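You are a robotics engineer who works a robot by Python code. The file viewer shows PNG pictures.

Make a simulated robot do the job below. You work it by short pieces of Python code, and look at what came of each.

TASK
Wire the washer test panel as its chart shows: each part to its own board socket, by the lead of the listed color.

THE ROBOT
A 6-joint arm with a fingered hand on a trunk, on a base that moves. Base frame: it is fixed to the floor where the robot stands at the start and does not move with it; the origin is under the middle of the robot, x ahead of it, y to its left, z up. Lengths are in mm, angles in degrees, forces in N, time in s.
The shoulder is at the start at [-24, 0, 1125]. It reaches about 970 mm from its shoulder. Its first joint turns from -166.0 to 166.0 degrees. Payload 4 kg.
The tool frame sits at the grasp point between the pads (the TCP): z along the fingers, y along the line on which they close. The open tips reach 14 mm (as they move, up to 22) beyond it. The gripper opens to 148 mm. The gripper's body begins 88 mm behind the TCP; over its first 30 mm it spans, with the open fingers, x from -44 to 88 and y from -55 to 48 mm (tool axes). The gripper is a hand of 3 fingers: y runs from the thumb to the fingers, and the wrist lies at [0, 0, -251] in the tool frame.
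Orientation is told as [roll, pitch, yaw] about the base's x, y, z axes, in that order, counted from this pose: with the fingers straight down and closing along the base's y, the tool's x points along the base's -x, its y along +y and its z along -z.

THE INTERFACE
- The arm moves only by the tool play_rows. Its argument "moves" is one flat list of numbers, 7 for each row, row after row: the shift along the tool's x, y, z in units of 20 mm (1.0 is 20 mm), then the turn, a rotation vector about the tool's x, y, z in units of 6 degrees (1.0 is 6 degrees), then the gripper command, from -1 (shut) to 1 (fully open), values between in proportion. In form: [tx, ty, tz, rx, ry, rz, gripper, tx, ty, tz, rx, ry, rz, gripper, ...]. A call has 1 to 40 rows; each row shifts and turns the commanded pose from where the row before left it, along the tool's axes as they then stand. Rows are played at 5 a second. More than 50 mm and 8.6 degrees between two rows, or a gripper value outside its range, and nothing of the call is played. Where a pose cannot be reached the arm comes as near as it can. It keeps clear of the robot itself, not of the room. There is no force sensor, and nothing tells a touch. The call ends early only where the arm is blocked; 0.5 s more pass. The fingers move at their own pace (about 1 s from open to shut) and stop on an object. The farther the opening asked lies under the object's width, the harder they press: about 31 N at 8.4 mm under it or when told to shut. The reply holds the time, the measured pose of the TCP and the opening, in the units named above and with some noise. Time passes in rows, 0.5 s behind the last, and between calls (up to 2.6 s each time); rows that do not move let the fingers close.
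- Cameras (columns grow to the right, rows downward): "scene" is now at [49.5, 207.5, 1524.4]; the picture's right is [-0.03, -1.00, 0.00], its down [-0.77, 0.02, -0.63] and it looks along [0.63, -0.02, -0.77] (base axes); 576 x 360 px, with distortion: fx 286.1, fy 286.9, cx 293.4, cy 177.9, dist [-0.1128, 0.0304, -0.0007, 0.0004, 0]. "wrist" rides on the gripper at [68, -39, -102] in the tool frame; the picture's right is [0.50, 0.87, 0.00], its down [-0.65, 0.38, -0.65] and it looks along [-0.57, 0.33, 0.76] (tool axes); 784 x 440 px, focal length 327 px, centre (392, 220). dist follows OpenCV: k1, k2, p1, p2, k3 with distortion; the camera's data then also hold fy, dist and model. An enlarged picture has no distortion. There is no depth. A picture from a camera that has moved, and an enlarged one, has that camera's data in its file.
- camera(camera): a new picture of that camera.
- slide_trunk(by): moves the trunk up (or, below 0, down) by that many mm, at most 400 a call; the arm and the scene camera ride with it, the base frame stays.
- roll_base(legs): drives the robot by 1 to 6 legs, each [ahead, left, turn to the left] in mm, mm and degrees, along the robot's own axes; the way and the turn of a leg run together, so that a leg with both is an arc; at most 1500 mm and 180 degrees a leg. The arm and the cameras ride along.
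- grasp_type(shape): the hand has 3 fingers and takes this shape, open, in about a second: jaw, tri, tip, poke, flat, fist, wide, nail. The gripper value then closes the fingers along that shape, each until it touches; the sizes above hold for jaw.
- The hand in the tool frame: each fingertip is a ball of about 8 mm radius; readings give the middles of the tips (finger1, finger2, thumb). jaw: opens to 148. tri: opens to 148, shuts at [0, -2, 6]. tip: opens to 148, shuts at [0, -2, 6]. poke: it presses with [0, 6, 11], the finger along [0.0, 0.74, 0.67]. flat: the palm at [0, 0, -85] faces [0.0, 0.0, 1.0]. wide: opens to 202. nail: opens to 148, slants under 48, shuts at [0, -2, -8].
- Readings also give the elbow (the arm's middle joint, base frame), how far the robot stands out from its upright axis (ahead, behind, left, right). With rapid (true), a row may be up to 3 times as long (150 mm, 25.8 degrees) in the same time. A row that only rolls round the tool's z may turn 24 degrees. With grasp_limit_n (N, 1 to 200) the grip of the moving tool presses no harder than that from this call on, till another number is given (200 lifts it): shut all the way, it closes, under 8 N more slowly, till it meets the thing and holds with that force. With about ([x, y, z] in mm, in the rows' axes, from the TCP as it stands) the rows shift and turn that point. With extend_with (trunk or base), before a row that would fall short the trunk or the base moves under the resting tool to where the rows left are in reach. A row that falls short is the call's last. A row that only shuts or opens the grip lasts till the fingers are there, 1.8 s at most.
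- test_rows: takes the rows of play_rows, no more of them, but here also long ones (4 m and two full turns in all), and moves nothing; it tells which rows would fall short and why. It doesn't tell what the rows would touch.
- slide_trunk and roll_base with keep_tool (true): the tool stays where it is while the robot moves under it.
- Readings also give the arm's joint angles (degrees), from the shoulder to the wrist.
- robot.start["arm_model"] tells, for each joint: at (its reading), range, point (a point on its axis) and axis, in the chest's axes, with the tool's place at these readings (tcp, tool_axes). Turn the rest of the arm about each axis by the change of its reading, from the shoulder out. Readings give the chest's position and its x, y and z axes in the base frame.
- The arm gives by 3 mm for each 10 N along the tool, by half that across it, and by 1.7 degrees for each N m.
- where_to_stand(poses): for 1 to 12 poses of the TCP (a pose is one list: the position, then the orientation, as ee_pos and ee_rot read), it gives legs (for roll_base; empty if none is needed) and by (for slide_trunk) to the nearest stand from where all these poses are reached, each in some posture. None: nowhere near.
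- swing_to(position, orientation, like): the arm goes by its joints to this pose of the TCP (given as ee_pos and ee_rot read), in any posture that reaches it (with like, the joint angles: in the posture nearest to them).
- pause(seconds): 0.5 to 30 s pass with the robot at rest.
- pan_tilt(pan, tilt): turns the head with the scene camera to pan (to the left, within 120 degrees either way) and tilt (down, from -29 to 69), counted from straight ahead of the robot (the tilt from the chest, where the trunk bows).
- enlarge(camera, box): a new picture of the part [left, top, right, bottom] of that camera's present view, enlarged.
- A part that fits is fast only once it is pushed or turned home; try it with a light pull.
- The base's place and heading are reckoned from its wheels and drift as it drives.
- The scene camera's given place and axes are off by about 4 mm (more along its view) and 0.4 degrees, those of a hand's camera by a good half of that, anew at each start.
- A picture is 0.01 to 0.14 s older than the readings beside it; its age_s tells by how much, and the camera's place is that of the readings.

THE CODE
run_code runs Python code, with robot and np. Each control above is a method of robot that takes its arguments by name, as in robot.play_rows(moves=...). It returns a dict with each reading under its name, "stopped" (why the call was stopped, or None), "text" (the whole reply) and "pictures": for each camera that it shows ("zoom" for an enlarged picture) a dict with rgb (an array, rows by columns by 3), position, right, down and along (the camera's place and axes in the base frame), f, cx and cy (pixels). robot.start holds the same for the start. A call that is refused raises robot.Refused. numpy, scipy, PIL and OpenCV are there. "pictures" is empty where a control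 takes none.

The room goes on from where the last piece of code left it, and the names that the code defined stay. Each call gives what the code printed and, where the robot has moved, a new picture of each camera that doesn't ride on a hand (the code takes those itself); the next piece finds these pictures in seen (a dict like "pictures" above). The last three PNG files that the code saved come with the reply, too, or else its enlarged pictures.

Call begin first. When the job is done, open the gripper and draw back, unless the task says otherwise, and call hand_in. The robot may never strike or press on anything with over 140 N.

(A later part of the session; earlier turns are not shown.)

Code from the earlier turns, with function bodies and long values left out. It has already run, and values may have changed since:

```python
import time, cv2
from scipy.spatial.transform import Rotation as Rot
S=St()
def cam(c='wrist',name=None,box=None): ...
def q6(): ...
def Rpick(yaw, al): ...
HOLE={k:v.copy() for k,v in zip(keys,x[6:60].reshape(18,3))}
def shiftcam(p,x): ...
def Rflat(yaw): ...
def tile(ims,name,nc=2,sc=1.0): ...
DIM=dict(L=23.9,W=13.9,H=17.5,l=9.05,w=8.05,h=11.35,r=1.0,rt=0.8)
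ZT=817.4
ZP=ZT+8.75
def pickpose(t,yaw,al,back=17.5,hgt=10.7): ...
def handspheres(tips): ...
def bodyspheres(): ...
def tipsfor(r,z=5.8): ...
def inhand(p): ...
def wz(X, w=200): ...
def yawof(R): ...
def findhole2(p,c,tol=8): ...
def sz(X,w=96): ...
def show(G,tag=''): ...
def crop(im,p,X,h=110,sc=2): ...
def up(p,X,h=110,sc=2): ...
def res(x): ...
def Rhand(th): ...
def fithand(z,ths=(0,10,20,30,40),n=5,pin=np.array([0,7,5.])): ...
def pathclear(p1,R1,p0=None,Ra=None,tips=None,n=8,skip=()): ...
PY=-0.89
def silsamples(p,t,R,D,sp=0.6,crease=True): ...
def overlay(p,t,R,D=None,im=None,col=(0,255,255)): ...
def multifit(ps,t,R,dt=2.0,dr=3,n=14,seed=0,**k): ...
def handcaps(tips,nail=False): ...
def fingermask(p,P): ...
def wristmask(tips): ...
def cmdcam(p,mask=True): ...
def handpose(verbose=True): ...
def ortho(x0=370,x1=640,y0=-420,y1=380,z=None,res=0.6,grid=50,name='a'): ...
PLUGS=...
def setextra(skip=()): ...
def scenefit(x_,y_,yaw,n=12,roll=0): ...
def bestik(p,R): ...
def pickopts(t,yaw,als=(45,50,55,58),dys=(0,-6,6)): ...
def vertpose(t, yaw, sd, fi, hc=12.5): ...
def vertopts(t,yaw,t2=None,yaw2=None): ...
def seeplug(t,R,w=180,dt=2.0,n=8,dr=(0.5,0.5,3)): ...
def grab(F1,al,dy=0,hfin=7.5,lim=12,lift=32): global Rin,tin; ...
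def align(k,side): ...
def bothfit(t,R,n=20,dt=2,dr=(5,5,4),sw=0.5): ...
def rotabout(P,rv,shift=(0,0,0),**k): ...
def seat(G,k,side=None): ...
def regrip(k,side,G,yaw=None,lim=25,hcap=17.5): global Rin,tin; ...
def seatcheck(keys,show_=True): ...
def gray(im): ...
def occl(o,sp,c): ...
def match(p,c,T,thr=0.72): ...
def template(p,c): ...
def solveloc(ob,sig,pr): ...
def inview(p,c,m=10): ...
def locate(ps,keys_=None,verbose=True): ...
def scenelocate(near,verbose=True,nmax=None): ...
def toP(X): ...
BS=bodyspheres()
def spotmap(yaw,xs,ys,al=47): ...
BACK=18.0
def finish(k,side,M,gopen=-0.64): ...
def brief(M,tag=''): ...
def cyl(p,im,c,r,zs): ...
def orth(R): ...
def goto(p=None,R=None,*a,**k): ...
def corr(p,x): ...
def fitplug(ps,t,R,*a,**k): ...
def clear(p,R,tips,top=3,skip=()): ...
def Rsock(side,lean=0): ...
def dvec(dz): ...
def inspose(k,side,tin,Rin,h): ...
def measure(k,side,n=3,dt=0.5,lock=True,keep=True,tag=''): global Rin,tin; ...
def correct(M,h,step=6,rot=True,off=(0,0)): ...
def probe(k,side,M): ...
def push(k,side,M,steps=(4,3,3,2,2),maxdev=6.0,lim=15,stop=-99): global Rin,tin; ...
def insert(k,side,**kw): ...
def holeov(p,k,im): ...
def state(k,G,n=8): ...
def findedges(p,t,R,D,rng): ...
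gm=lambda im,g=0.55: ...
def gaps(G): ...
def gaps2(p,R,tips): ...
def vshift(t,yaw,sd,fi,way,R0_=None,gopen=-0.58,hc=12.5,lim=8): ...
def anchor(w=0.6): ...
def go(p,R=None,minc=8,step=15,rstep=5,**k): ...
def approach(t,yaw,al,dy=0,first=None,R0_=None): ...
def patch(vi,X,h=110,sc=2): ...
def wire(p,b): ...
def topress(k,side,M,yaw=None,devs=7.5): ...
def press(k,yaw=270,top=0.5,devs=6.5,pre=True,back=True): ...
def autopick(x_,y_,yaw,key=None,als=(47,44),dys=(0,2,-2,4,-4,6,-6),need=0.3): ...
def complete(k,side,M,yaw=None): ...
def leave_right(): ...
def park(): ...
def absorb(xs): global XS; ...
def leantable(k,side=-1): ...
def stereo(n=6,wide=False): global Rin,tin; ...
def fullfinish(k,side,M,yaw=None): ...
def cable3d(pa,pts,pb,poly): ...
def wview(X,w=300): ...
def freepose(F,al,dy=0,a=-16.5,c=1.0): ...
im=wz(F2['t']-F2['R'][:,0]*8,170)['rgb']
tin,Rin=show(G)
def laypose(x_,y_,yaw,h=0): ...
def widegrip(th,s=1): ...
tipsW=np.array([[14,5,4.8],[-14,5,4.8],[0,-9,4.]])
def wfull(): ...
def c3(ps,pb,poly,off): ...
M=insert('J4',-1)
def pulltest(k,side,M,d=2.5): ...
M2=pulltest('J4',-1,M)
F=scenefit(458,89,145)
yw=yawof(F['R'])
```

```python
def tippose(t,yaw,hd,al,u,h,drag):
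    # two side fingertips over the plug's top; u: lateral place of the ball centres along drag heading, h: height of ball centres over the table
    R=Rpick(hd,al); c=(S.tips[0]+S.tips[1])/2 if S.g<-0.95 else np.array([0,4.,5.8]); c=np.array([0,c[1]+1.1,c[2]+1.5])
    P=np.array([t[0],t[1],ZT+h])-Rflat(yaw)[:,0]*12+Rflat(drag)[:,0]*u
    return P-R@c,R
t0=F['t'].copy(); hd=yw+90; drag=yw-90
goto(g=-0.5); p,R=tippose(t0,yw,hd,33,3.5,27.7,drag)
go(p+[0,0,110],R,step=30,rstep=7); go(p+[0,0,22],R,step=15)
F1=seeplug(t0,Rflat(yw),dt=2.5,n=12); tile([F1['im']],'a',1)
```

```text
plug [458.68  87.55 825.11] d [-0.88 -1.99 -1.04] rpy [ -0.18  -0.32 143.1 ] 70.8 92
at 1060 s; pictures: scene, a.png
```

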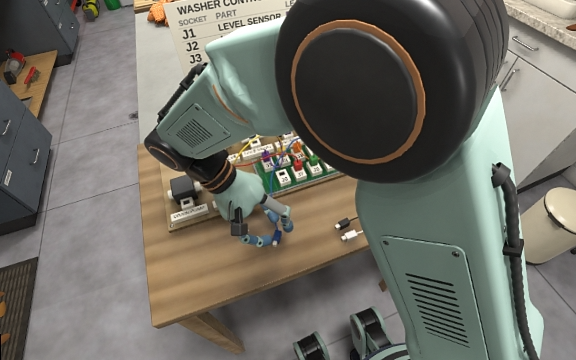

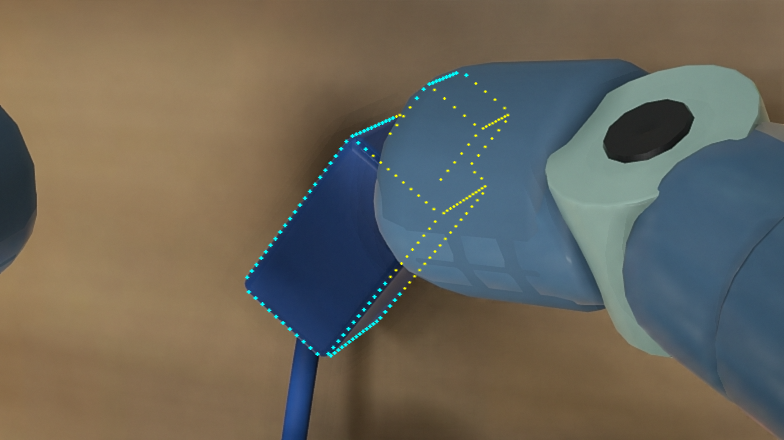

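```python
p,R=tippose(F1['t'],yawof(F1['R']),hd,33,3.5,27.7,drag); goto(p+[0,0,8],R,step=6)
F2=seeplug(F1['t'],F1['R'],dt=1,n=8); t2=F2['t']; y2=yawof(F2['R']); dz=np.array([0,0,np.clip(t2[2]-ZP,-2,2)])
goto(g=-1,grasp_limit_n=10,quiet=True); print(S.tips.ravel())
def tp(u,h): p,R=tippose(t2,y2,y2+90,33,u,h,y2-90); return p+dz,R
goto(*tp(3.5,26.3),step=2.5); ims=[wz(t2-F2['R'][:,0]*8,200)['rgb']]; print(S.tips.ravel())
goto(*tp(10,27.0),step=2); ims.append(wz(t2-F2['R'][:,0]*8,200)['rgb'])
goto(*tp(18.5,26.3),step=2); ims.append(wz(t2-F2['R'][:,0]*8,200)['rgb'])
tile([F2['im']]+ims,'a',2,0.8)
```

```text
plug [458.23  88.45 824.15] d [-0.45  0.9  -0.96] rpy [ -0.37  -0.64 143.06] 80.1 95
[ 6.1  4.7  6.6 -5.8  4.1  5.4  0.5 -6.7  6. ]
dev [0.91 0.27 3.31] [-0.08  0.06 -0.16]
[ 6.3  3.2  6.2 -6.   3.   6.1  0.5 -6.7  6. ]
at 1067 s; pictures: scene, a.png
```

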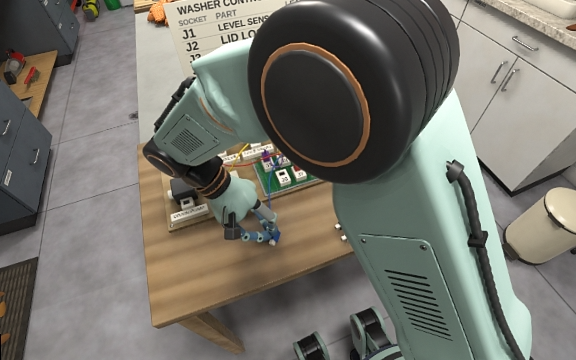

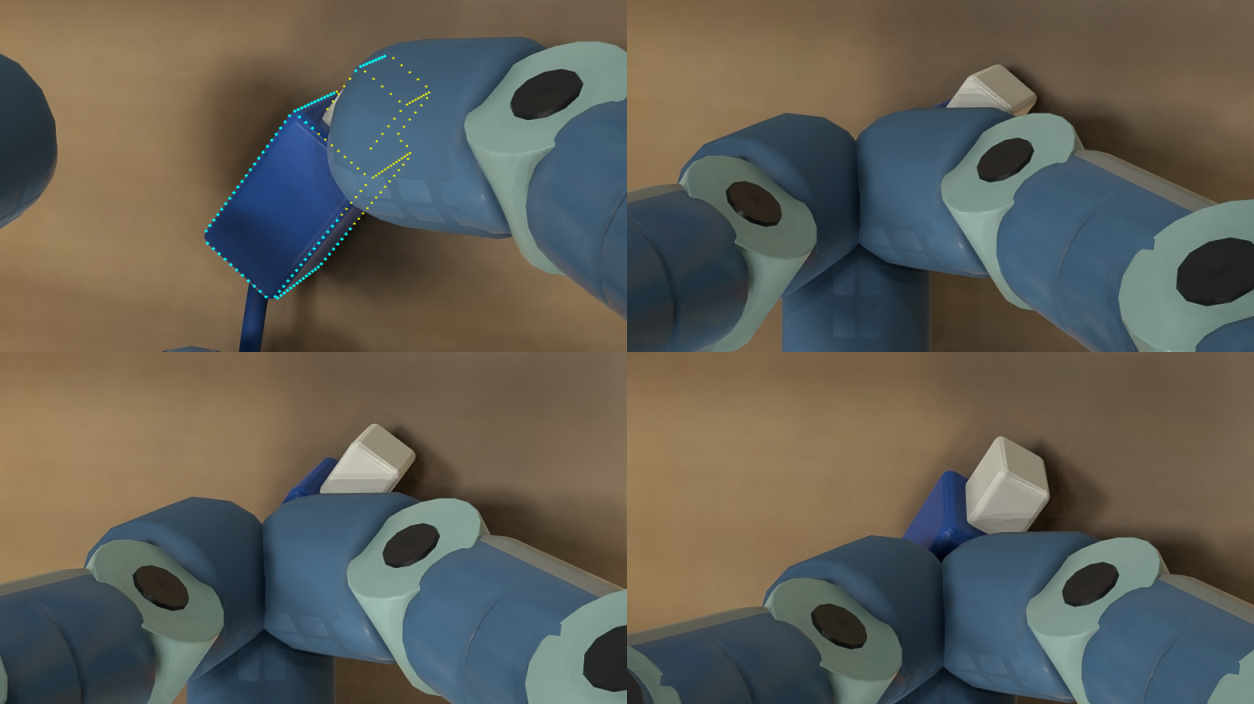

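```python
goto(*tp(24,25.8),step=2); ims=[wz(t2-F2['R'][:,0]*8,200)['rgb']]
goto(*tp(26.5,24.8),step=2); ims.append(wz(t2-F2['R'][:,0]*8,200)['rgb'])
goto(*tp(26.5,45),step=4); goto(g=-0.5); ims.append(wz(t2-F2['R'][:,0]*8+Rflat(y2-90)[:,0]*16,240)['rgb'])
ims.append(sz(t2+Rflat(y2-90)[:,0]*16,96)['rgb'])
tile(ims,'a',2,0.8)
```

```text
dev [ 1.74 -0.72  1.71] [-0.    0.   -0.16]
at 1071 s; pictures: scene, a.png
```

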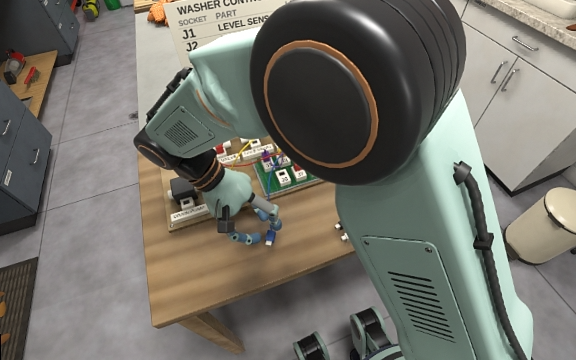

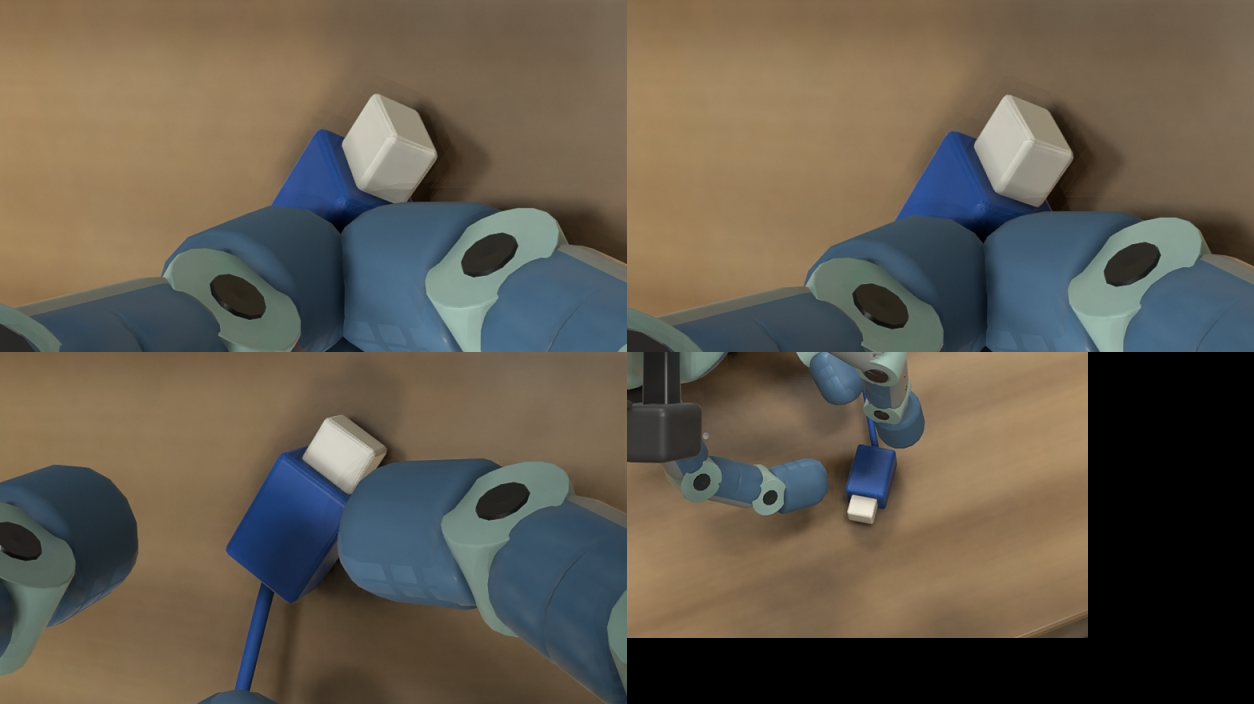

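```python
Rx90=Rot.from_euler('x',90,degrees=True).as_matrix(); ZW=ZT+7.0
def seewide(t,yaw,dt=2.0,n=10,w=180):
    R=Rflat(yaw)@Rx90; z=wz(t-R[:,0]*8,w); F=multifit([z],t,R,dt=dt,dr=(0.5,0.5,3),n=n,prior=(t,R,np.diag([0,0,0.01]),np.diag([.05,.05,0])))
    F['yaw']=float(np.degrees(np.arctan2(F['R'][1,0],F['R'][0,0]))); print('wide',F['t'],'d',F['t']-t,'rpy',Rot.from_matrix(F['R']).as_euler('xyz',degrees=True),F['inl'],F['tot']); F['im']=overlay(z,F['t'],F['R']); return F
goto(S.cp+[0,0,30],step=10); anchor()
tw=t2+Rflat(y2-90)[:,0]*16; F=scenefit(tw[0],tw[1],143,roll=90); yw=yawof(F['R']); print(yw)
for al in (47,52,55): 
    pp,Rp=pickpose(F['t'],yw,al,hgt=12.5,back=BACK); print(al,clear(pp,Rp,tipsfor(23.5),4),pathclear(pp+[0,0,50],Rp))
tile([F['im']],'a',1)
```

```text
scenefit [465.71 101.31 824.4 ] [ 90.81  -1.6  146.43] 115.8 180
146.43184512093663
47 [(-2.0, 'table', 7), (18.2, 'panel', -36), (20.8, 'labelsL', -50), (27.7, 'J6', -112)] ((47.2, 'table', 7), 'minj5', 86, 'err', 0, 'qend', array([ -3.,  23., 100.,  25.,  86.,  25.]))
52 [(-2.1, 'table', 7), (15.1, 'panel', -36), (17.9, 'J6', -112), (17.9, 'labelsL', -50)] ((46.6, 'labelsL', -37), 'minj5', 87, 'err', 0, 'qend', array([-2., 26., 98., 27., 91., 24.]))
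55 [(-2.1, 'table', 7), (12.0, 'J6', -112), (13.2, 'panel', -41), (16.3, 'labelsL', -55)] ((44.4, 'labelsL', -37), 'minj5', 88, 'err', 0, 'qend', array([-1., 27., 97., 28., 93., 24.]))
at 1072 s; pictures: scene, a.png
```

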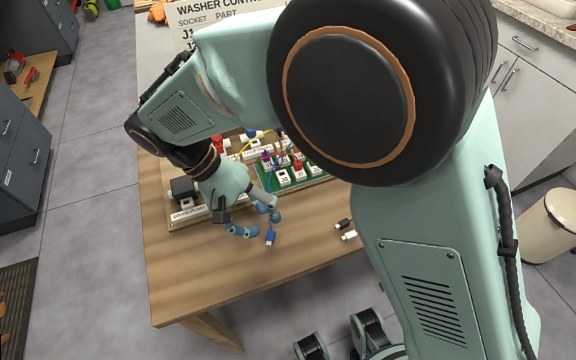

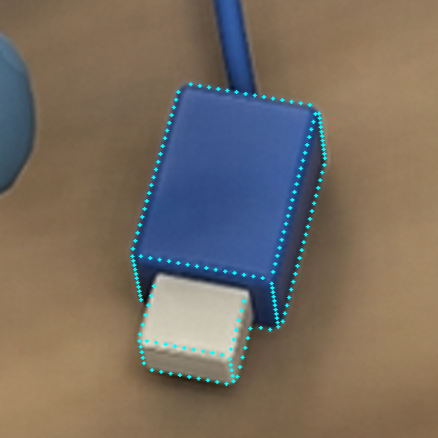

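```python
CAB={'yellow':[(658,-2,876),(655,5,914),(632,22,962),(626,35,973),(618,60,973),(606,93,962),(603,120,938),(604,149,876)],
'red':[(604,-21,876),(612,-16,890),(622,15,897),(633,41,892),(637,81,888),(651,140,900),(690,160,900),(728,137,876)],
'purple':[(728,-43,876),(722,-27,909),(712,-11,930),(670,0,930),(622,9,917),(605,16,897),(626,39,886),(658,38,876)],
'green':[(602,-61,876),(610,-60,896),(627,-52,905),(704,-45,908),(745,-70,935),(738,-93,949),(735,-123,919),(727,-133,876)],
'brown':[(602,-101,876),(612,-97,907),(630,-101,927),(638,-114,928),(634,-159,915),(610,-300,892),(602,-326,876)]}
def cabclear(p,R,tips):
    sp=np.vstack([handspheres(tips),BS]); X=sp[:,:3]@R.T+p; out=[]
    for k,P in CAB.items():
        P=np.array(P,float); D=np.vstack([np.linspace(a,b,8) for a,b in zip(P[:-1],P[1:])]); d=np.linalg.norm(X[:,None]-D[None],axis=2)-sp[:,3:4]; i,j=np.unravel_index(d.argmin(),d.shape); out.append((round(float(d[i,j])),k,int(sp[i,2]),D[j].round().tolist()))
    return sorted(out)[:3]
print(BS[:,2].min())
for al in (42,47,52):
    pp,Rp=pickpose(F['t'],yw,al,hgt=12.5,back=BACK); print(al,cabclear(pp,Rp,tipsfor(23.5)))
for th in (10,20,30):
    t_,Rh=widegrip(th); p,R=inspose('cold',1,t_,Rh,-5); print(th,clear(p,R,tipsW,3),cabclear(p,R,tipsW))
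```

```text
-251.0
42 [(-5, 'yellow', -210, [626.0, 35.0, 973.0]), (24, 'purple', -170, [622.0, 9.0, 917.0]), (38, 'red', -170, [622.0, 15.0, 897.0])]
47 [(-14, 'yellow', -210, [629.0, 29.0, 968.0]), (9, 'purple', -170, [622.0, 9.0, 917.0]), (23, 'red', -170, [622.0, 15.0, 897.0])]
52 [(-21, 'yellow', -210, [632.0, 22.0, 962.0]), (-6, 'purple', -170, [622.0, 9.0, 917.0]), (9, 'red', -170, [622.0, 15.0, 897.0])]
10 [(6.2, 'cold', 5), (13.4, 'labels', 5), (14.0, 'coldknob', 6)] [(17, 'purple', -55, [712.0, -11.0, 930.0]), (27, 'yellow', -100, [629.0, 29.0, 968.0]), (28, 'red', -37, [634.0, 52.0, 891.0])]
20 [(3.3, 'cold', 5), (4.2, 'PJ1', -37), (10.7, 'labels', 5)] [(11, 'purple', -37, [658.0, 38.0, 876.0]), (11, 'yellow', -135, [626.0, 35.0, 973.0]), (21, 'red', -42, [634.0, 52.0, 891.0])]
30 [(-6.6, 'PJ1', -37), (0.6, 'cold', 5), (8.2, 'labels', 5)] [(-12, 'yellow', -135, [625.0, 39.0, 973.0]), (2, 'purple', -37, [658.0, 38.0, 876.0]), (12, 'red', -55, [634.0, 47.0, 891.0])]
at 1072 s; pictures: none, as the robot has not moved
```

```python
def widepick(t,yaw,al=46,hfin=7.0,lim=11,back=17.5,lift=30):
    global tin,Rin
    t=np.array([t[0],t[1],ZW])
    def pose(F,h):
        pp,Rp=pickpose(F['t'],F['yaw'],al,hgt=h,back=back); pp[2]+=np.clip(F['t'][2]-ZW,-3,3); return pp,Rp
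    pp,Rp=pose(dict(t=t,yaw=yaw),15); p1=pp-Rp[:,2]*22+[0,0,3]
    goto(g=-0.58,quiet=True); go(p1+[-15,10,45],Rp,step=20,rstep=7); goto(p1,Rp,step=12)
    F1=seewide(t,yaw,dt=2.5,n=12)
    if F1['inl']<0.45*F1['tot'] or F1['inl']<50 or np.linalg.norm(F1['t']-t)>9: tile([F1['im']],'a',1); raise RuntimeError('bad fit')
    pp,Rp=pose(F1,15.5); goto(pp-Rp[:,2]*7,Rp,step=8); F2=seewide(F1['t'],F1['yaw'],dt=1,n=6)
    if F2['inl']<0.45*F2['tot'] or F2['inl']<45 or np.linalg.norm(F2['t']-F1['t'])>5: tile([F1['im'],F2['im']],'a',2,0.7); raise RuntimeError('bad fit 2')
    goto(*pose(F2,15),step=4); goto(*pose(F2,hfin),step=3,quiet=True); im=wz(F2['t']-F2['R'][:,0]*8,180)['rgb']
    goto(g=-1,grasp_limit_n=lim,quiet=True); print('closed',S.w,S.tips.ravel()); im2=wz(F2['t']-F2['R'][:,0]*8,180)['rgb']
    goto(S.cp+[0,0,lift],step=6); print('lifted',S.w,S.tips.ravel())
    z=wz(S.cp+S.cR@[0,2,10],140); Gs=[]
    for th in (20,28,36,44):
        Rh=Rhand(th)@Rx90; t_=np.array([0,6.5,6.])+Rhand(th)[:,0]*(back-1)-Rhand(th)[:,2]*(-3.5 if Rhand(th)[1,2]>0 else 3.5)*(1 if Rhand(th)[1,2]>0 else 1)
        n_=np.array([0,np.cos(np.radians(th)),np.sin(np.radians(th))]); t_=np.array([0,6.5,6.])+Rhand(th)[:,0]*(back-1)+n_*3.5
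        Gs.append(multifit([z],S.cp+S.cR@t_,S.cR@Rh,dt=1.2,dr=(2,2,2),n=6))
    G=max(Gs,key=lambda G:G['inl']); tin,Rin=show(G); tile([F2['im'],im,im2,overlay(z,G['t'],G['R'])],'a',2,0.8); return G
G=widepick(F['t'],yw)
```

```text
wide [464.78 103.17 824.74] d [-0.93  1.87  0.34] rpy [ 90.02  -0.23 145.93] 101.5 117
wide [464.32 102.35 823.93] d [-0.46 -0.82 -0.81] rpy [ 89.78  -0.39 145.56] 90.6 113
closed 12.7 [ 14.5   5.1   5.1 -13.8   5.4   5.1  -0.6 -10.1   5.1]
lifted 11.5 [ 14.5   5.1   5.1 -13.8   5.4   5.1   0.6  -5.8   3. ]
 inhand t [-0.57 -0.49 22.81] axis [ 0.   -0.57  0.82] theta 35.0 thin [-0.01 -0.82 -0.57] 52.2 67
at 1083 s; pictures: scene, a.png
```

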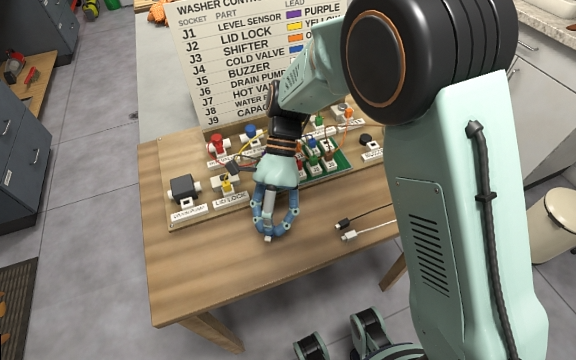

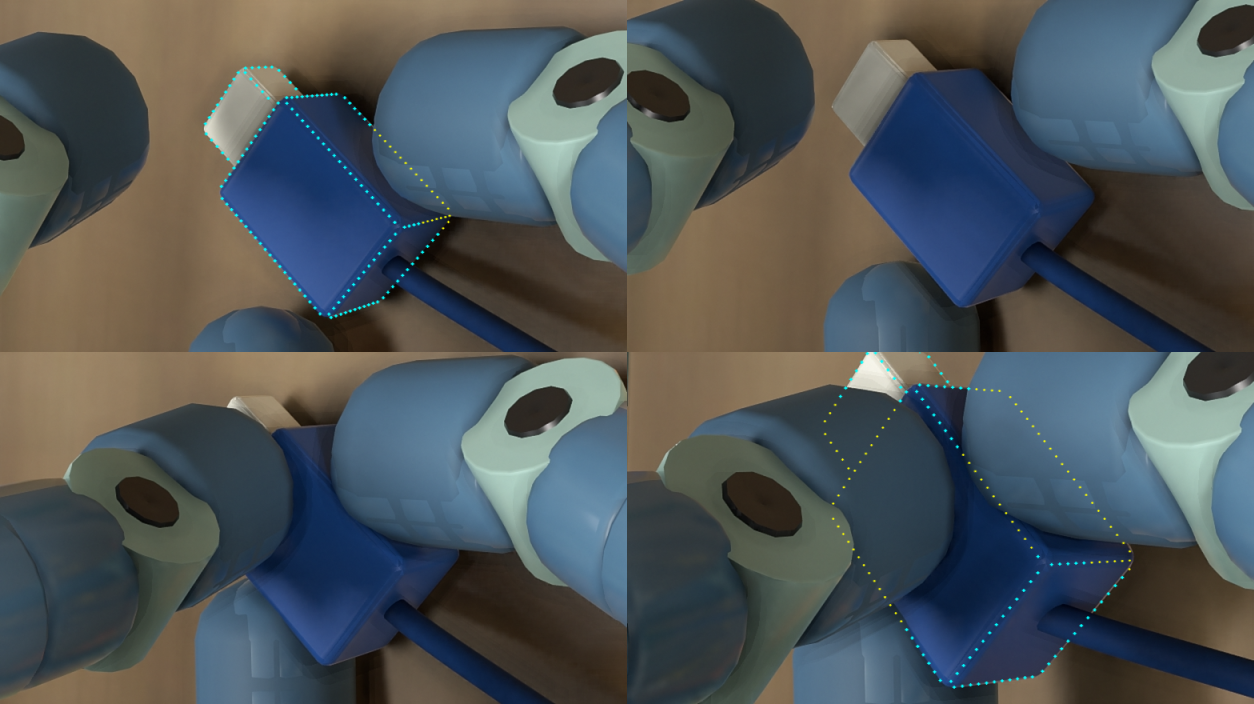

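```python
def uppose(x_,y_,ztip,hd=180):
    # plug upright, thumb face toward heading hd, tongue end at ztip
    f=Rflat(hd+PY)[:,0]; a=np.array([0,0,-1.]); b=f if Rin[1,1]<0 else -f; Rp=np.stack([a,b,np.cross(a,b)],1); R=Rp@Rin.T
    return np.array([x_,y_,ztip])-R@(tin+Rin[:,0]*DIM['l']),R
def refit(n=6,dt=0.7,dr=(2,2,2)):
    global tin,Rin
    z=wz(S.cp+S.cR@(tin-Rin[:,0]*9),140); G=multifit([z],S.cp+S.cR@tin,S.cR@Rin,dt=dt,dr=dr,n=n); tin,Rin=show(G); Rin=orth(Rin); return overlay(z,G['t'],G['R'])
go(S.cp+[5,-5,25],Rpick(160,20),step=12,rstep=6)
p,R=uppose(485,85,ZT+25); print(pathclear(p,R)); go(p,R,step=12,rstep=6)
im=refit(); print(S.tips.ravel()); p,R=uppose(485,85,ZT); print(clear(p,R,S.tips,2))
tile([im,sz(S.cp,96)['rgb']],'a',2,0.9)
```

```text
((33.3, 'table', 5), 'minj5', 22, 'err', 35, 'qend', array([-34.,  -9., 147., -95.,  25., 122.]))
((33.3, 'table', 5), 'minj5', 22, 'err', 35, 'qend', array([-34.,  -9., 147., -95.,  25., 122.]))
Traceback (most recent call last):
  File "code186", line 9, in <module>
    p,R=uppose(485,85,ZT+25); print(pathclear(p,R)); go(p,R,step=12,rstep=6)
                                                     ~~^^^^^^^^^^^^^^^^^^^^^
  File "code103", line 6, in go
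    if c[0][0]<min(minc,c0) or c[2]<10 or c[4]>1: print(c); raise RuntimeError('path')
                                                            ^^^^^^^^^^^^^^^^^^^^^^^^^^
RuntimeError: path
at 1085 s; pictures: scene
```

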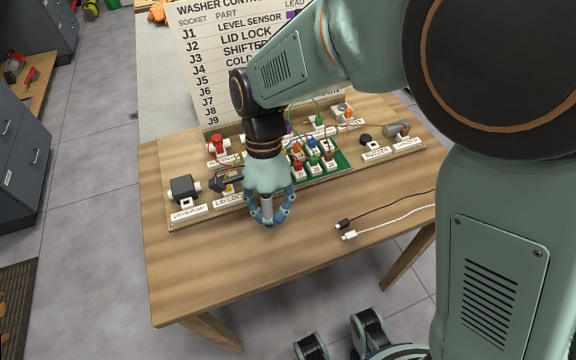

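```python
for hd in (90,100,115,130,230,250,270):
    p,R=uppose(495,85,ZT+25,hd); print(hd,pathclear(p,R))
```

```text
90 ((33.3, 'table', 5), 'minj5', 56, 'err', 0, 'qend', array([-38.,  18., 109., -35.,  72., 150.]))
100 ((33.3, 'table', 5), 'minj5', 54, 'err', 0, 'qend', array([-40.,  16., 114., -40.,  68., 146.]))
115 ((33.3, 'table', 5), 'minj5', 50, 'err', 0, 'qend', array([-42.,  12., 121., -47.,  62., 141.]))
130 ((33.3, 'table', 5), 'minj5', 46, 'err', 0, 'qend', array([-43.,   8., 129., -56.,  55., 136.]))
230 ((33.3, 'table', 5), 'minj5', 21, 'err', 0, 'qend', array([  -1.,   -7.,  146.,   81.,   25., -122.]))
250 ((33.3, 'table', 5), 'minj5', 33, 'err', 0, 'qend', array([   5.,   -1.,  138.,   63.,   39., -127.]))
270 ((33.3, 'table', 5), 'minj5', 43, 'err', 0, 'qend', array([   6.,    5.,  128.,   50.,   51., -132.]))
at 1085 s; pictures: none, as the robot has not moved
```

```python
HD=120; p,R=uppose(492,80,ZT+22,HD); go(p,R,step=12,rstep=6)
im=refit(); print(S.tips.ravel())
p,R=uppose(492,80,ZT+4,HD); goto(p,R,step=6); print(clear(*uppose(492,80,ZT-1,HD),S.tips,2))
goto(g=-1,grasp_limit_n=7,quiet=True)
devs=[]
for i in range(5):
    goto(S.cp+[0,0,-1.5],step=1.5,quiet=True); devs.append(S.log[-1][0].round(1))
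    if i>=2 and S.log[-1][0][2]>1.5: break
print(devs,S.cp[2]-p[2]); im2=refit(); print(S.tips.ravel())
tile([im,im2],'a',2,0.9)
```

```text
inhand t [-0.48 -0.6  22.26] axis [-0.02 -0.56  0.83] theta 34.3 thin [ 0.01 -0.83 -0.56] 51.2 59
[ 14.4   4.9   5.  -13.7   5.2   4.5   0.1  -5.9   3. ]
[(8.6, 'table', 5), (48.3, 'panel', -6)]
[array([-0.7, -1. , -0.3]), array([-1.5, -0.4, -0.1]), array([-1.1, -0.7,  0.8]), array([-1.2,  0.1,  2. ])] -6.0
 inhand t [-0.58  0.22 22.66] axis [-0.02 -0.54  0.84] theta 32.7 thin [ 0.02 -0.84 -0.54] 52.8 59
[ 14.6   5.1   5.7 -13.9   4.7   5.   -0.1  -6.3   2.4]
at 1092 s; pictures: scene, a.png
```

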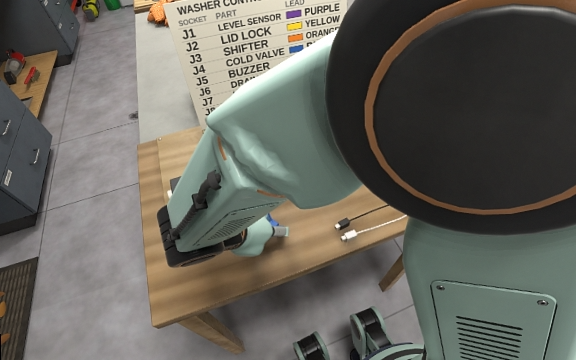

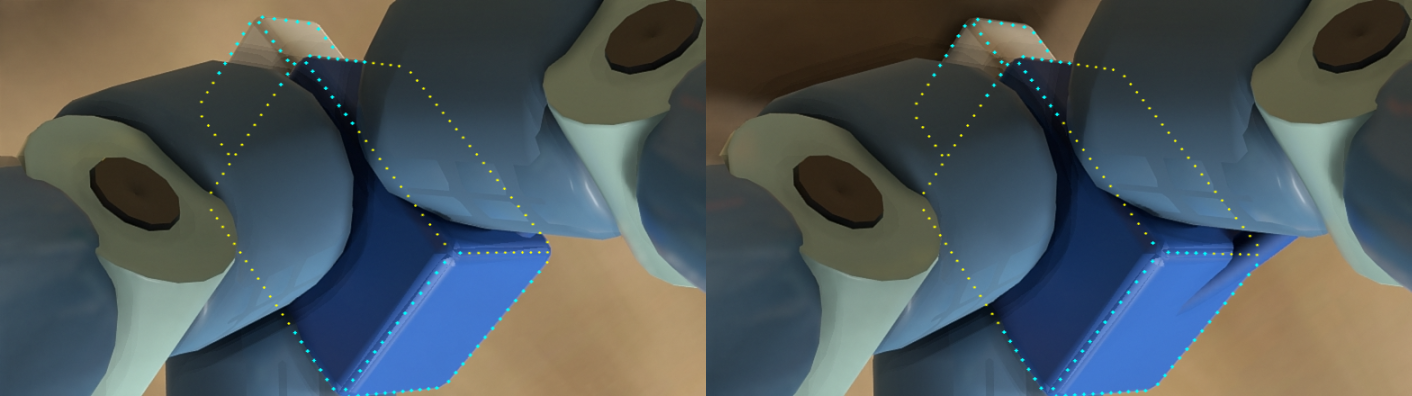

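```python
f=Rflat(HD+PY)[:,0]; ims=[]
def pivot_guess(d):
    global tin,Rin
    c=np.array([0,6.,6.]); Rr=Rot.from_euler('x',-d,degrees=True).as_matrix(); return c+Rr@(tin-c),Rr@Rin
def refit2(ds=(0,4,8)):
    global tin,Rin
    z=wz(S.cp+S.cR@(tin-Rin[:,0]*9),140); G=max((multifit([z],S.cp+S.cR@t_,S.cR@R_,dt=0.7,dr=(2,2,2),n=5) for t_,R_ in map(pivot_guess,ds)),key=lambda G:G['inl']); tin,Rin=show(G); Rin=orth(Rin); return overlay(z,G['t'],G['R'])
for dz in (0.3,0.8):
    goto(S.cp+f*4+[0,0,-dz],step=1.0,quiet=True); print(S.log[-1][0].round(1),S.tips.ravel()); ims.append(refit2())
tile(ims,'a',2,0.9)
```

```text
[-0.2 -1.6  1.7] [ 14.6   5.1   5.7 -13.9   4.7   5.   -0.1  -6.3   2.4]
 inhand t [-0.1   1.41 22.61] axis [-0.02 -0.44  0.9 ] theta 26.4 thin [ 0.01 -0.9  -0.44] 54.6 61
[-1.4  0.3  1.2] [ 14.6   5.1   5.7 -13.9   4.7   5.   -0.1  -5.9   2.6]
 inhand t [ 4.83 -0.25 16.49] axis [-0.01 -0.36  0.93] theta 21.2 thin [-0.02 -0.93 -0.36] 22.2 36
at 1094 s; pictures: scene, a.png
```

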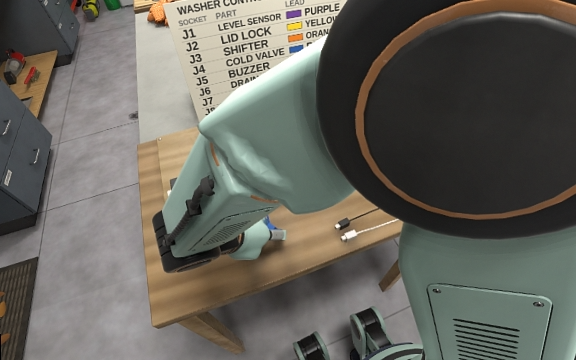

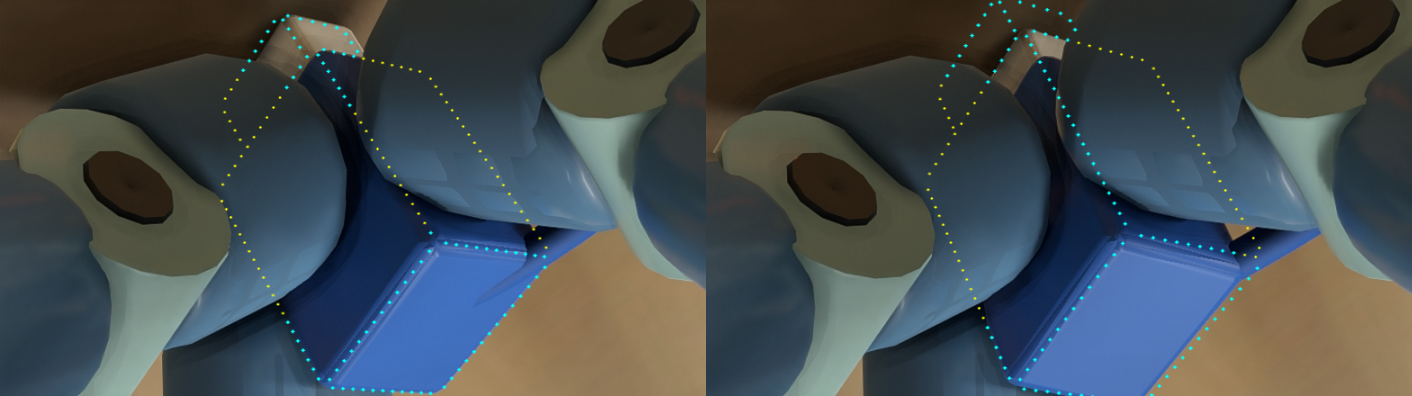

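```python
goto(g=-1,grasp_limit_n=14,quiet=True); goto(S.cp+[0,0,20],step=4,quiet=True); print(S.tips.ravel())
def widein(th,c=(0,6.3,6.3),back=17,off=3.3):
    n_=np.array([0,np.cos(np.radians(th)),np.sin(np.radians(th))]); return np.array(c)+Rhand(th)[:,0]*back+n_*off,Rhand(th)@Rx90
print(widein(34.3)[0],widein(26.4)[0])
z=wz(S.cp+S.cR@[0,3,12],140); Gs=[multifit([z],S.cp+S.cR@t_,S.cR@R_,dt=0.7,dr=(2,2,2),n=6) for t_,R_ in map(widein,(12,16,20,24))]
for G in Gs: show(G)
G=max(Gs,key=lambda G:G['inl']); tin,Rin=show(G); Rin=orth(Rin); tile([overlay(z,G['t'],G['R'])],'a',1)
```

```text
[ 13.9   4.3   4.7 -14.6   4.4   4.6  -0.1  -3.6   1.8]
[ 0.   -0.55 22.2 ] [ 0.    1.7  22.99]
 inhand t [-1.47  3.46 24.39] axis [-0.01 -0.36  0.93] theta 21.4 thin [-0.   -0.93 -0.36] 45.0 48
 inhand t [-1.47  3.46 24.39] axis [-0.01 -0.36  0.93] theta 21.4 thin [-0.   -0.93 -0.36] 45.0 48
 inhand t [-1.46  3.46 24.39] axis [-0.01 -0.36  0.93] theta 21.4 thin [-0.   -0.93 -0.36] 45.0 48
 inhand t [-1.46  3.46 24.4 ] axis [-0.01 -0.36  0.93] theta 21.4 thin [-0.   -0.93 -0.36] 45.0 48
 inhand t [-1.47  3.46 24.39] axis [-0.01 -0.36  0.93] theta 21.4 thin [-0.   -0.93 -0.36] 45.0 48
at 1097 s; pictures: scene, a.png
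```

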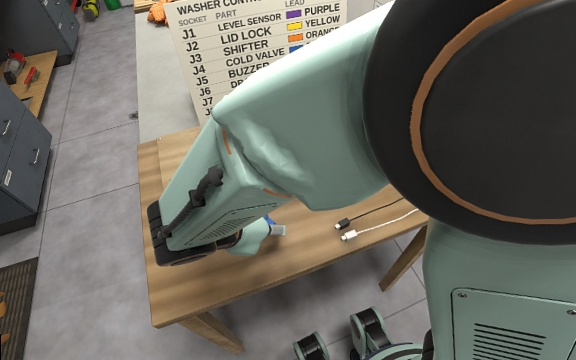

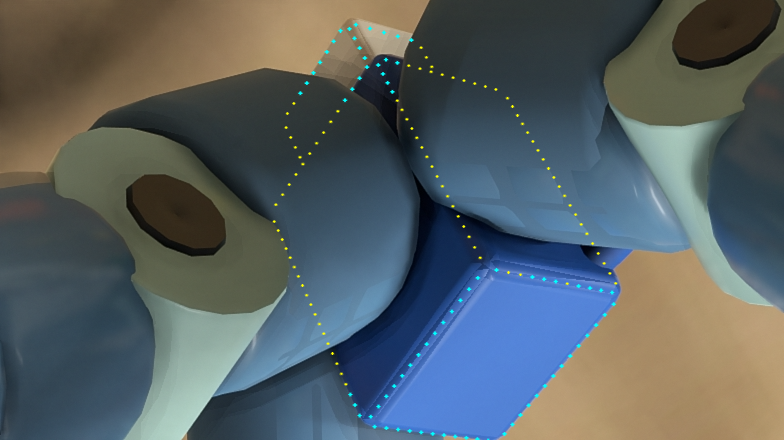

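```python
def stereo2(starts,n=8):
    global tin,Rin
    pt,Rt,ok=handpose(False)
    z=wz(S.cp+S.cR@np.array([0,3,12.]),150); z['cp']=pt; z['cR']=Rt; z=cmdcam(z); c=pt+Rt@np.array([0,3,16.])
    x2=scenelocate(pt,False); s=sz(c); s=up(shiftcam(s,x2) if x2 is not None else s,c,73,3); sp=handspheres(S.tips); sp[:,:3]=sp[:,:3]@Rt.T+pt; s['mask']=sp; s['wt']=0.7
    G=max((multifit([z,s],pt+Rt@t,Rt@R,dt=1.0,dr=(2,2,2),n=n,seed=i) for i,(t,R) in enumerate(starts)),key=lambda F:F['inl'])
    tin=Rt.T@(G['t']-pt); Rin=orth(Rt.T@G['R']); print('stereo',tin,'axis',Rin[:,0]*100,'thin',Rin[:,1]*100,G['inl'],G['tot'],G['sd'][:3],'n',S.nloc,'scene',x2 is not None)
    return [overlay(z,G['t'],G['R']),overlay(s,G['t'],G['R'])]
go([500,75,900],Rpick(110,0),step=12,rstep=6)
go([535,60,915],Rpick(98,28),step=12,rstep=6)
print(S.tips.ravel())
ims=stereo2([(tin,Rin),(np.array([-0.5,2.85,22.6]),Rin)]); tile(ims,'a',2,0.9)
```

```text
[ 13.9   4.3   4.7 -14.6   4.4   4.6  -0.6  -3.7   2.8]
stereo [-0.17  3.22 22.95] axis [ -1.88 -33.63  94.16] thin [ -0.73 -94.17 -33.65] 71.3 128 [0.02 0.02 0.04] n 2 scene True
at 1100 s; pictures: scene, a.png
```

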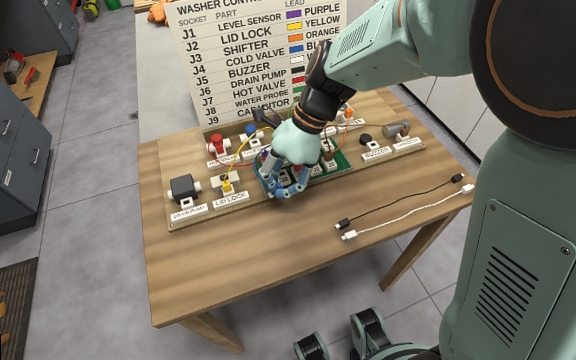

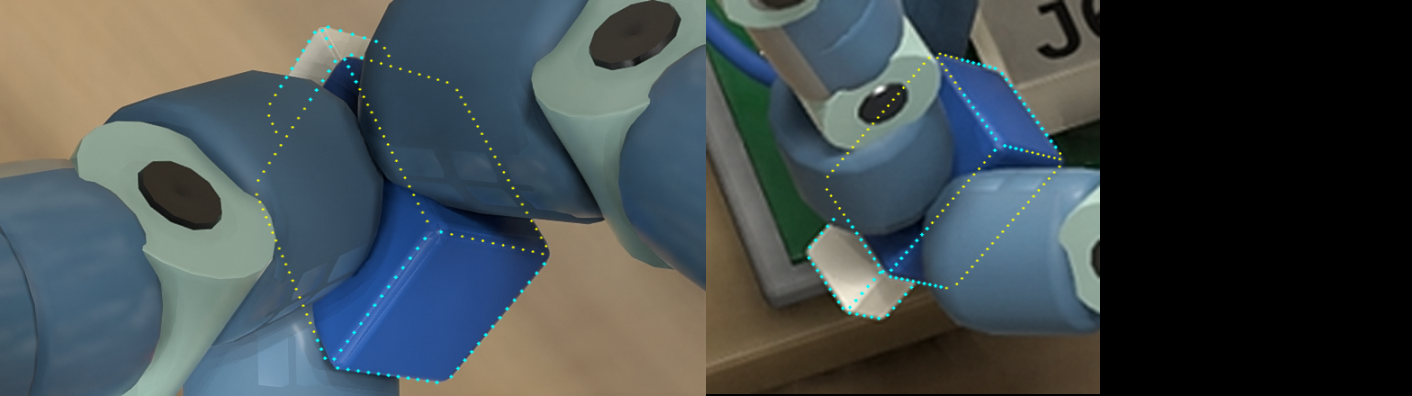

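```python
a=sz(np.array([590,20,900.]),130)
tile([cv2.resize(a['rgb'],None,fx=1.5,fy=1.5,interpolation=cv2.INTER_CUBIC),cam('wrist')['rgb']],'a',2,1.0)
```

```text
at 1100 s; pictures: a.png
```

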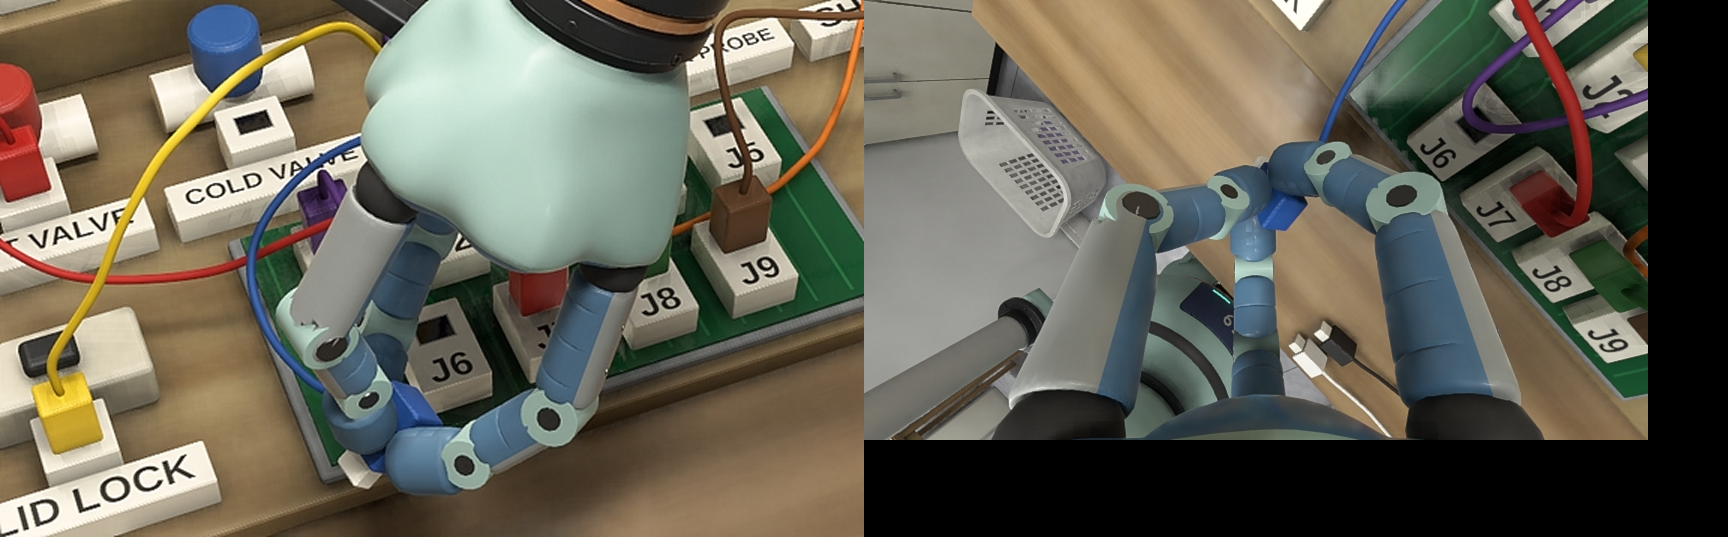

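```python
SIDE=1 if inspose('cold',1,tin,Rin,14)[1][0,2]>0 else -1
pc,Rc=inspose('cold',SIDE,tin,Rin,14); print(SIDE,pc,Rc[:,2],clear(*inspose('cold',SIDE,tin,Rin,-9),S.tips,4))
J4top=HOLE['J4']+[0,0,24]
for q_,R_ in (([560,20,1000],Rpick(130,5)),([630,-25,1100],Rpick(170,-5)),([pc[0],pc[1]-10,1085],Rc)):
    print(np.linalg.norm(np.array(q_)-J4top).round(),pathclear(q_,R_)); go(q_,R_,step=18,rstep=6)
a=sz(np.array([680,-10,960.]),170)
tile([cv2.resize(a['rgb'],None,fx=1.4,fy=1.4,interpolation=cv2.INTER_CUBIC),cam('wrist')['rgb']],'a',2,1.0); print(S.tips.ravel())
```

```text
1 [717.06  47.07 894.99] [ 0.34  0.01 -0.94] [(4.5, 'cold', 4), (4.9, 'PJ1', -38), (12.1, 'labels', 4), (17.5, 'coldknob', 6)]
188.0 ((65.0, 'J6', 6), 'minj5', 61, 'err', 0, 'qend', array([-5.,  2., 99.,  3., 71., 54.]))
233.0 ((122.0, 'PJ7', 6), 'minj5', 73, 'err', 0, 'qend', array([-2.,  5., 77., -1., 81., 12.]))
248.0 ((121.6, 'chart', 6), 'minj5', 64, 'err', 0, 'qend', array([-9., 10., 75., -5., 64., 11.]))
[ 13.9   4.3   4.7 -14.6   4.4   4.6  -0.4  -3.4   2.7]
at 1106 s; pictures: scene, a.png
```

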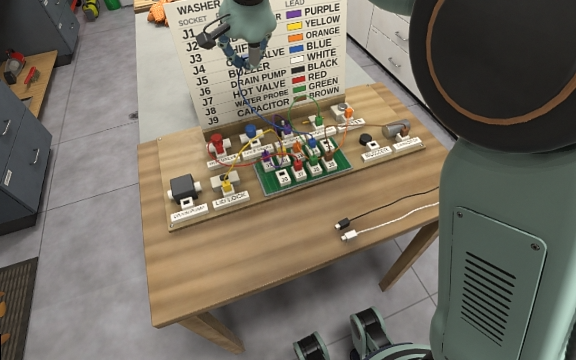

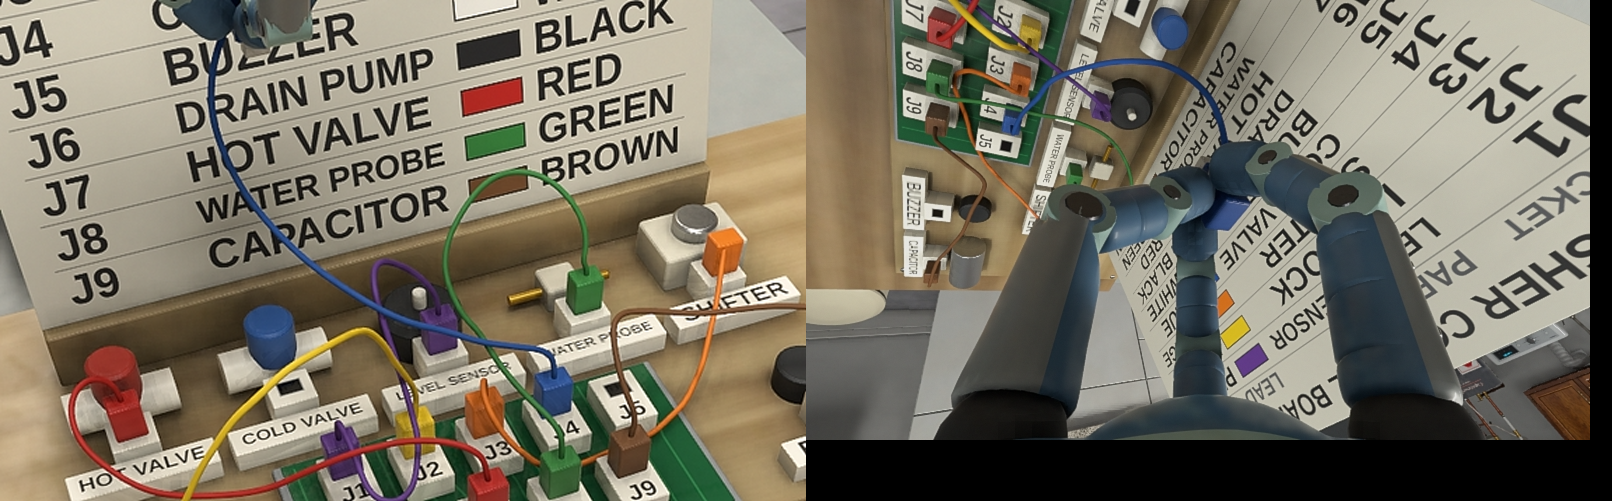

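```python
ims=[]
for z_ in (1020,960):
    go([pc[0]+3,pc[1],z_],Rc,step=12)
    ims+=[cv2.resize(sz(np.array([720,30,930.]),130)['rgb'],None,fx=1.23,fy=1.23,interpolation=cv2.INTER_CUBIC),cam('wrist')['rgb']]
tile(ims,'a',2,1.0); print(S.tips.ravel())
```

```text
[ 13.9   4.3   4.7 -14.6   4.4   4.6  -0.4  -3.4   2.7]
at 1109 s; pictures: scene, a.png
```

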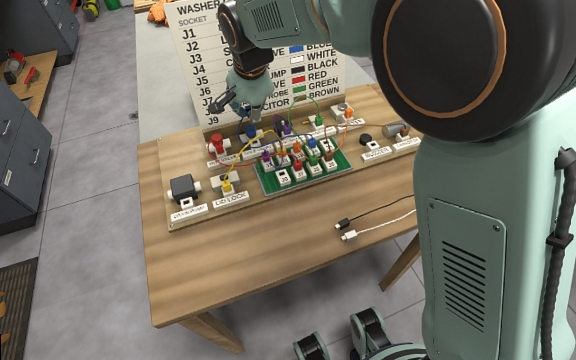

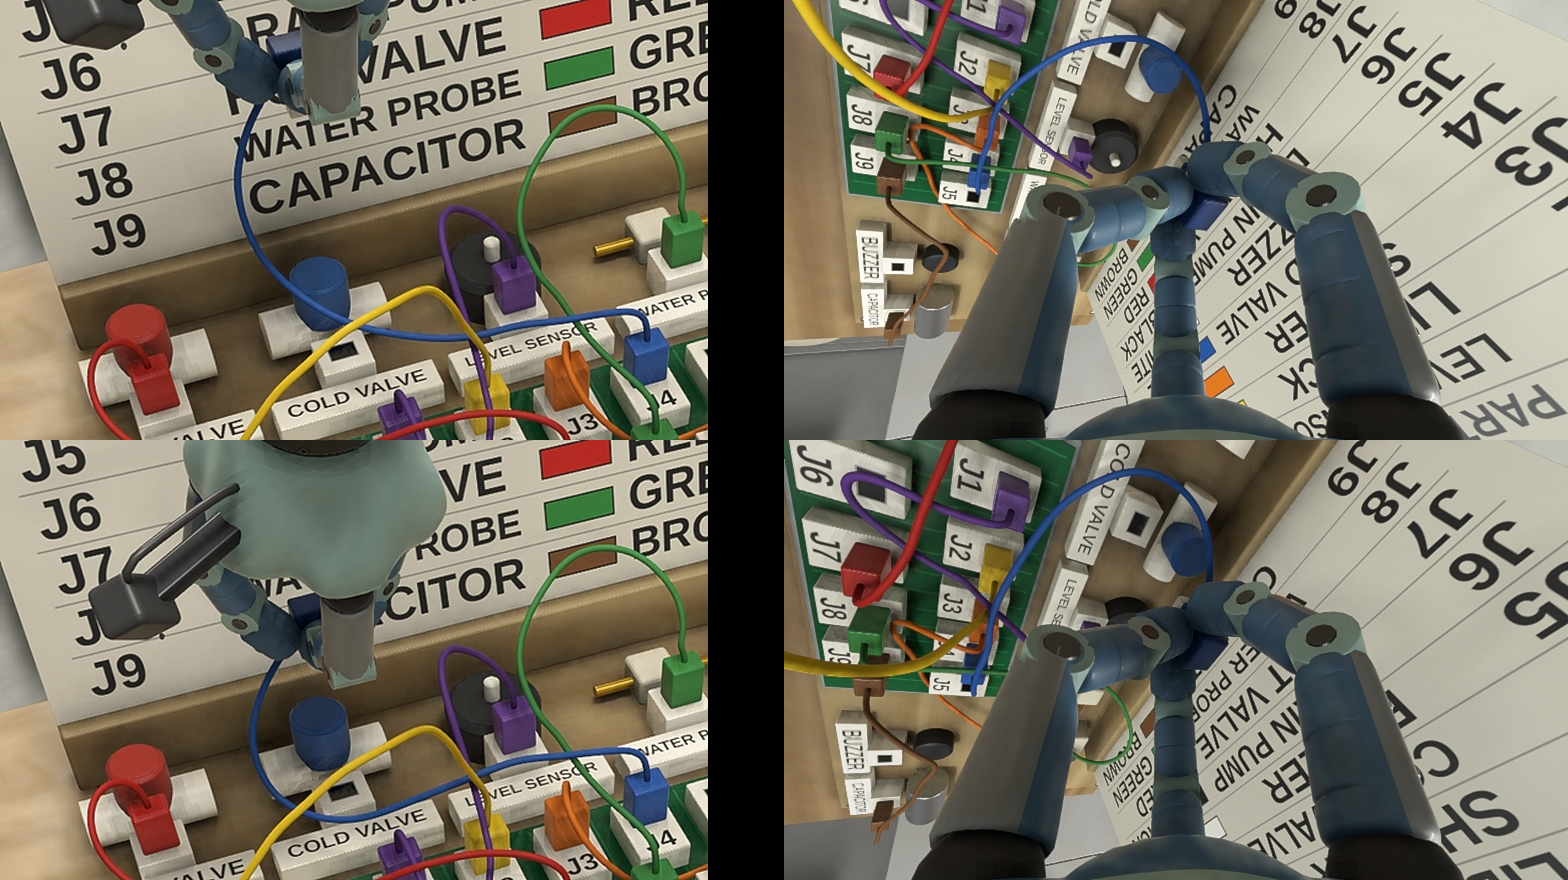

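```python
ims=[]
go(pc+[0,0,22],Rc,step=8)
ims+=[cv2.resize(sz(np.array([720,50,880.]),100)['rgb'],None,fx=1.23,fy=1.23,interpolation=cv2.INTER_CUBIC),cam('wrist')['rgb']]
go(pc,Rc,step=6)
M=measure('cold',SIDE)
ims+=[M['im'],cam('wrist')['rgb']]
tile(ims,'a',2,1.0); print(S.tips.ravel(),M['slip'])
```

```text
tip [-1.1  0.7 15.6] rot [0. 0. 0.] bz 1.3 q 20 n 6
[ 13.9   4.3   4.7 -14.6   4.4   4.6  -0.4  -3.4   2.7] [0.07 0.1  0.  ]
at 1113 s; pictures: scene, a.png
```

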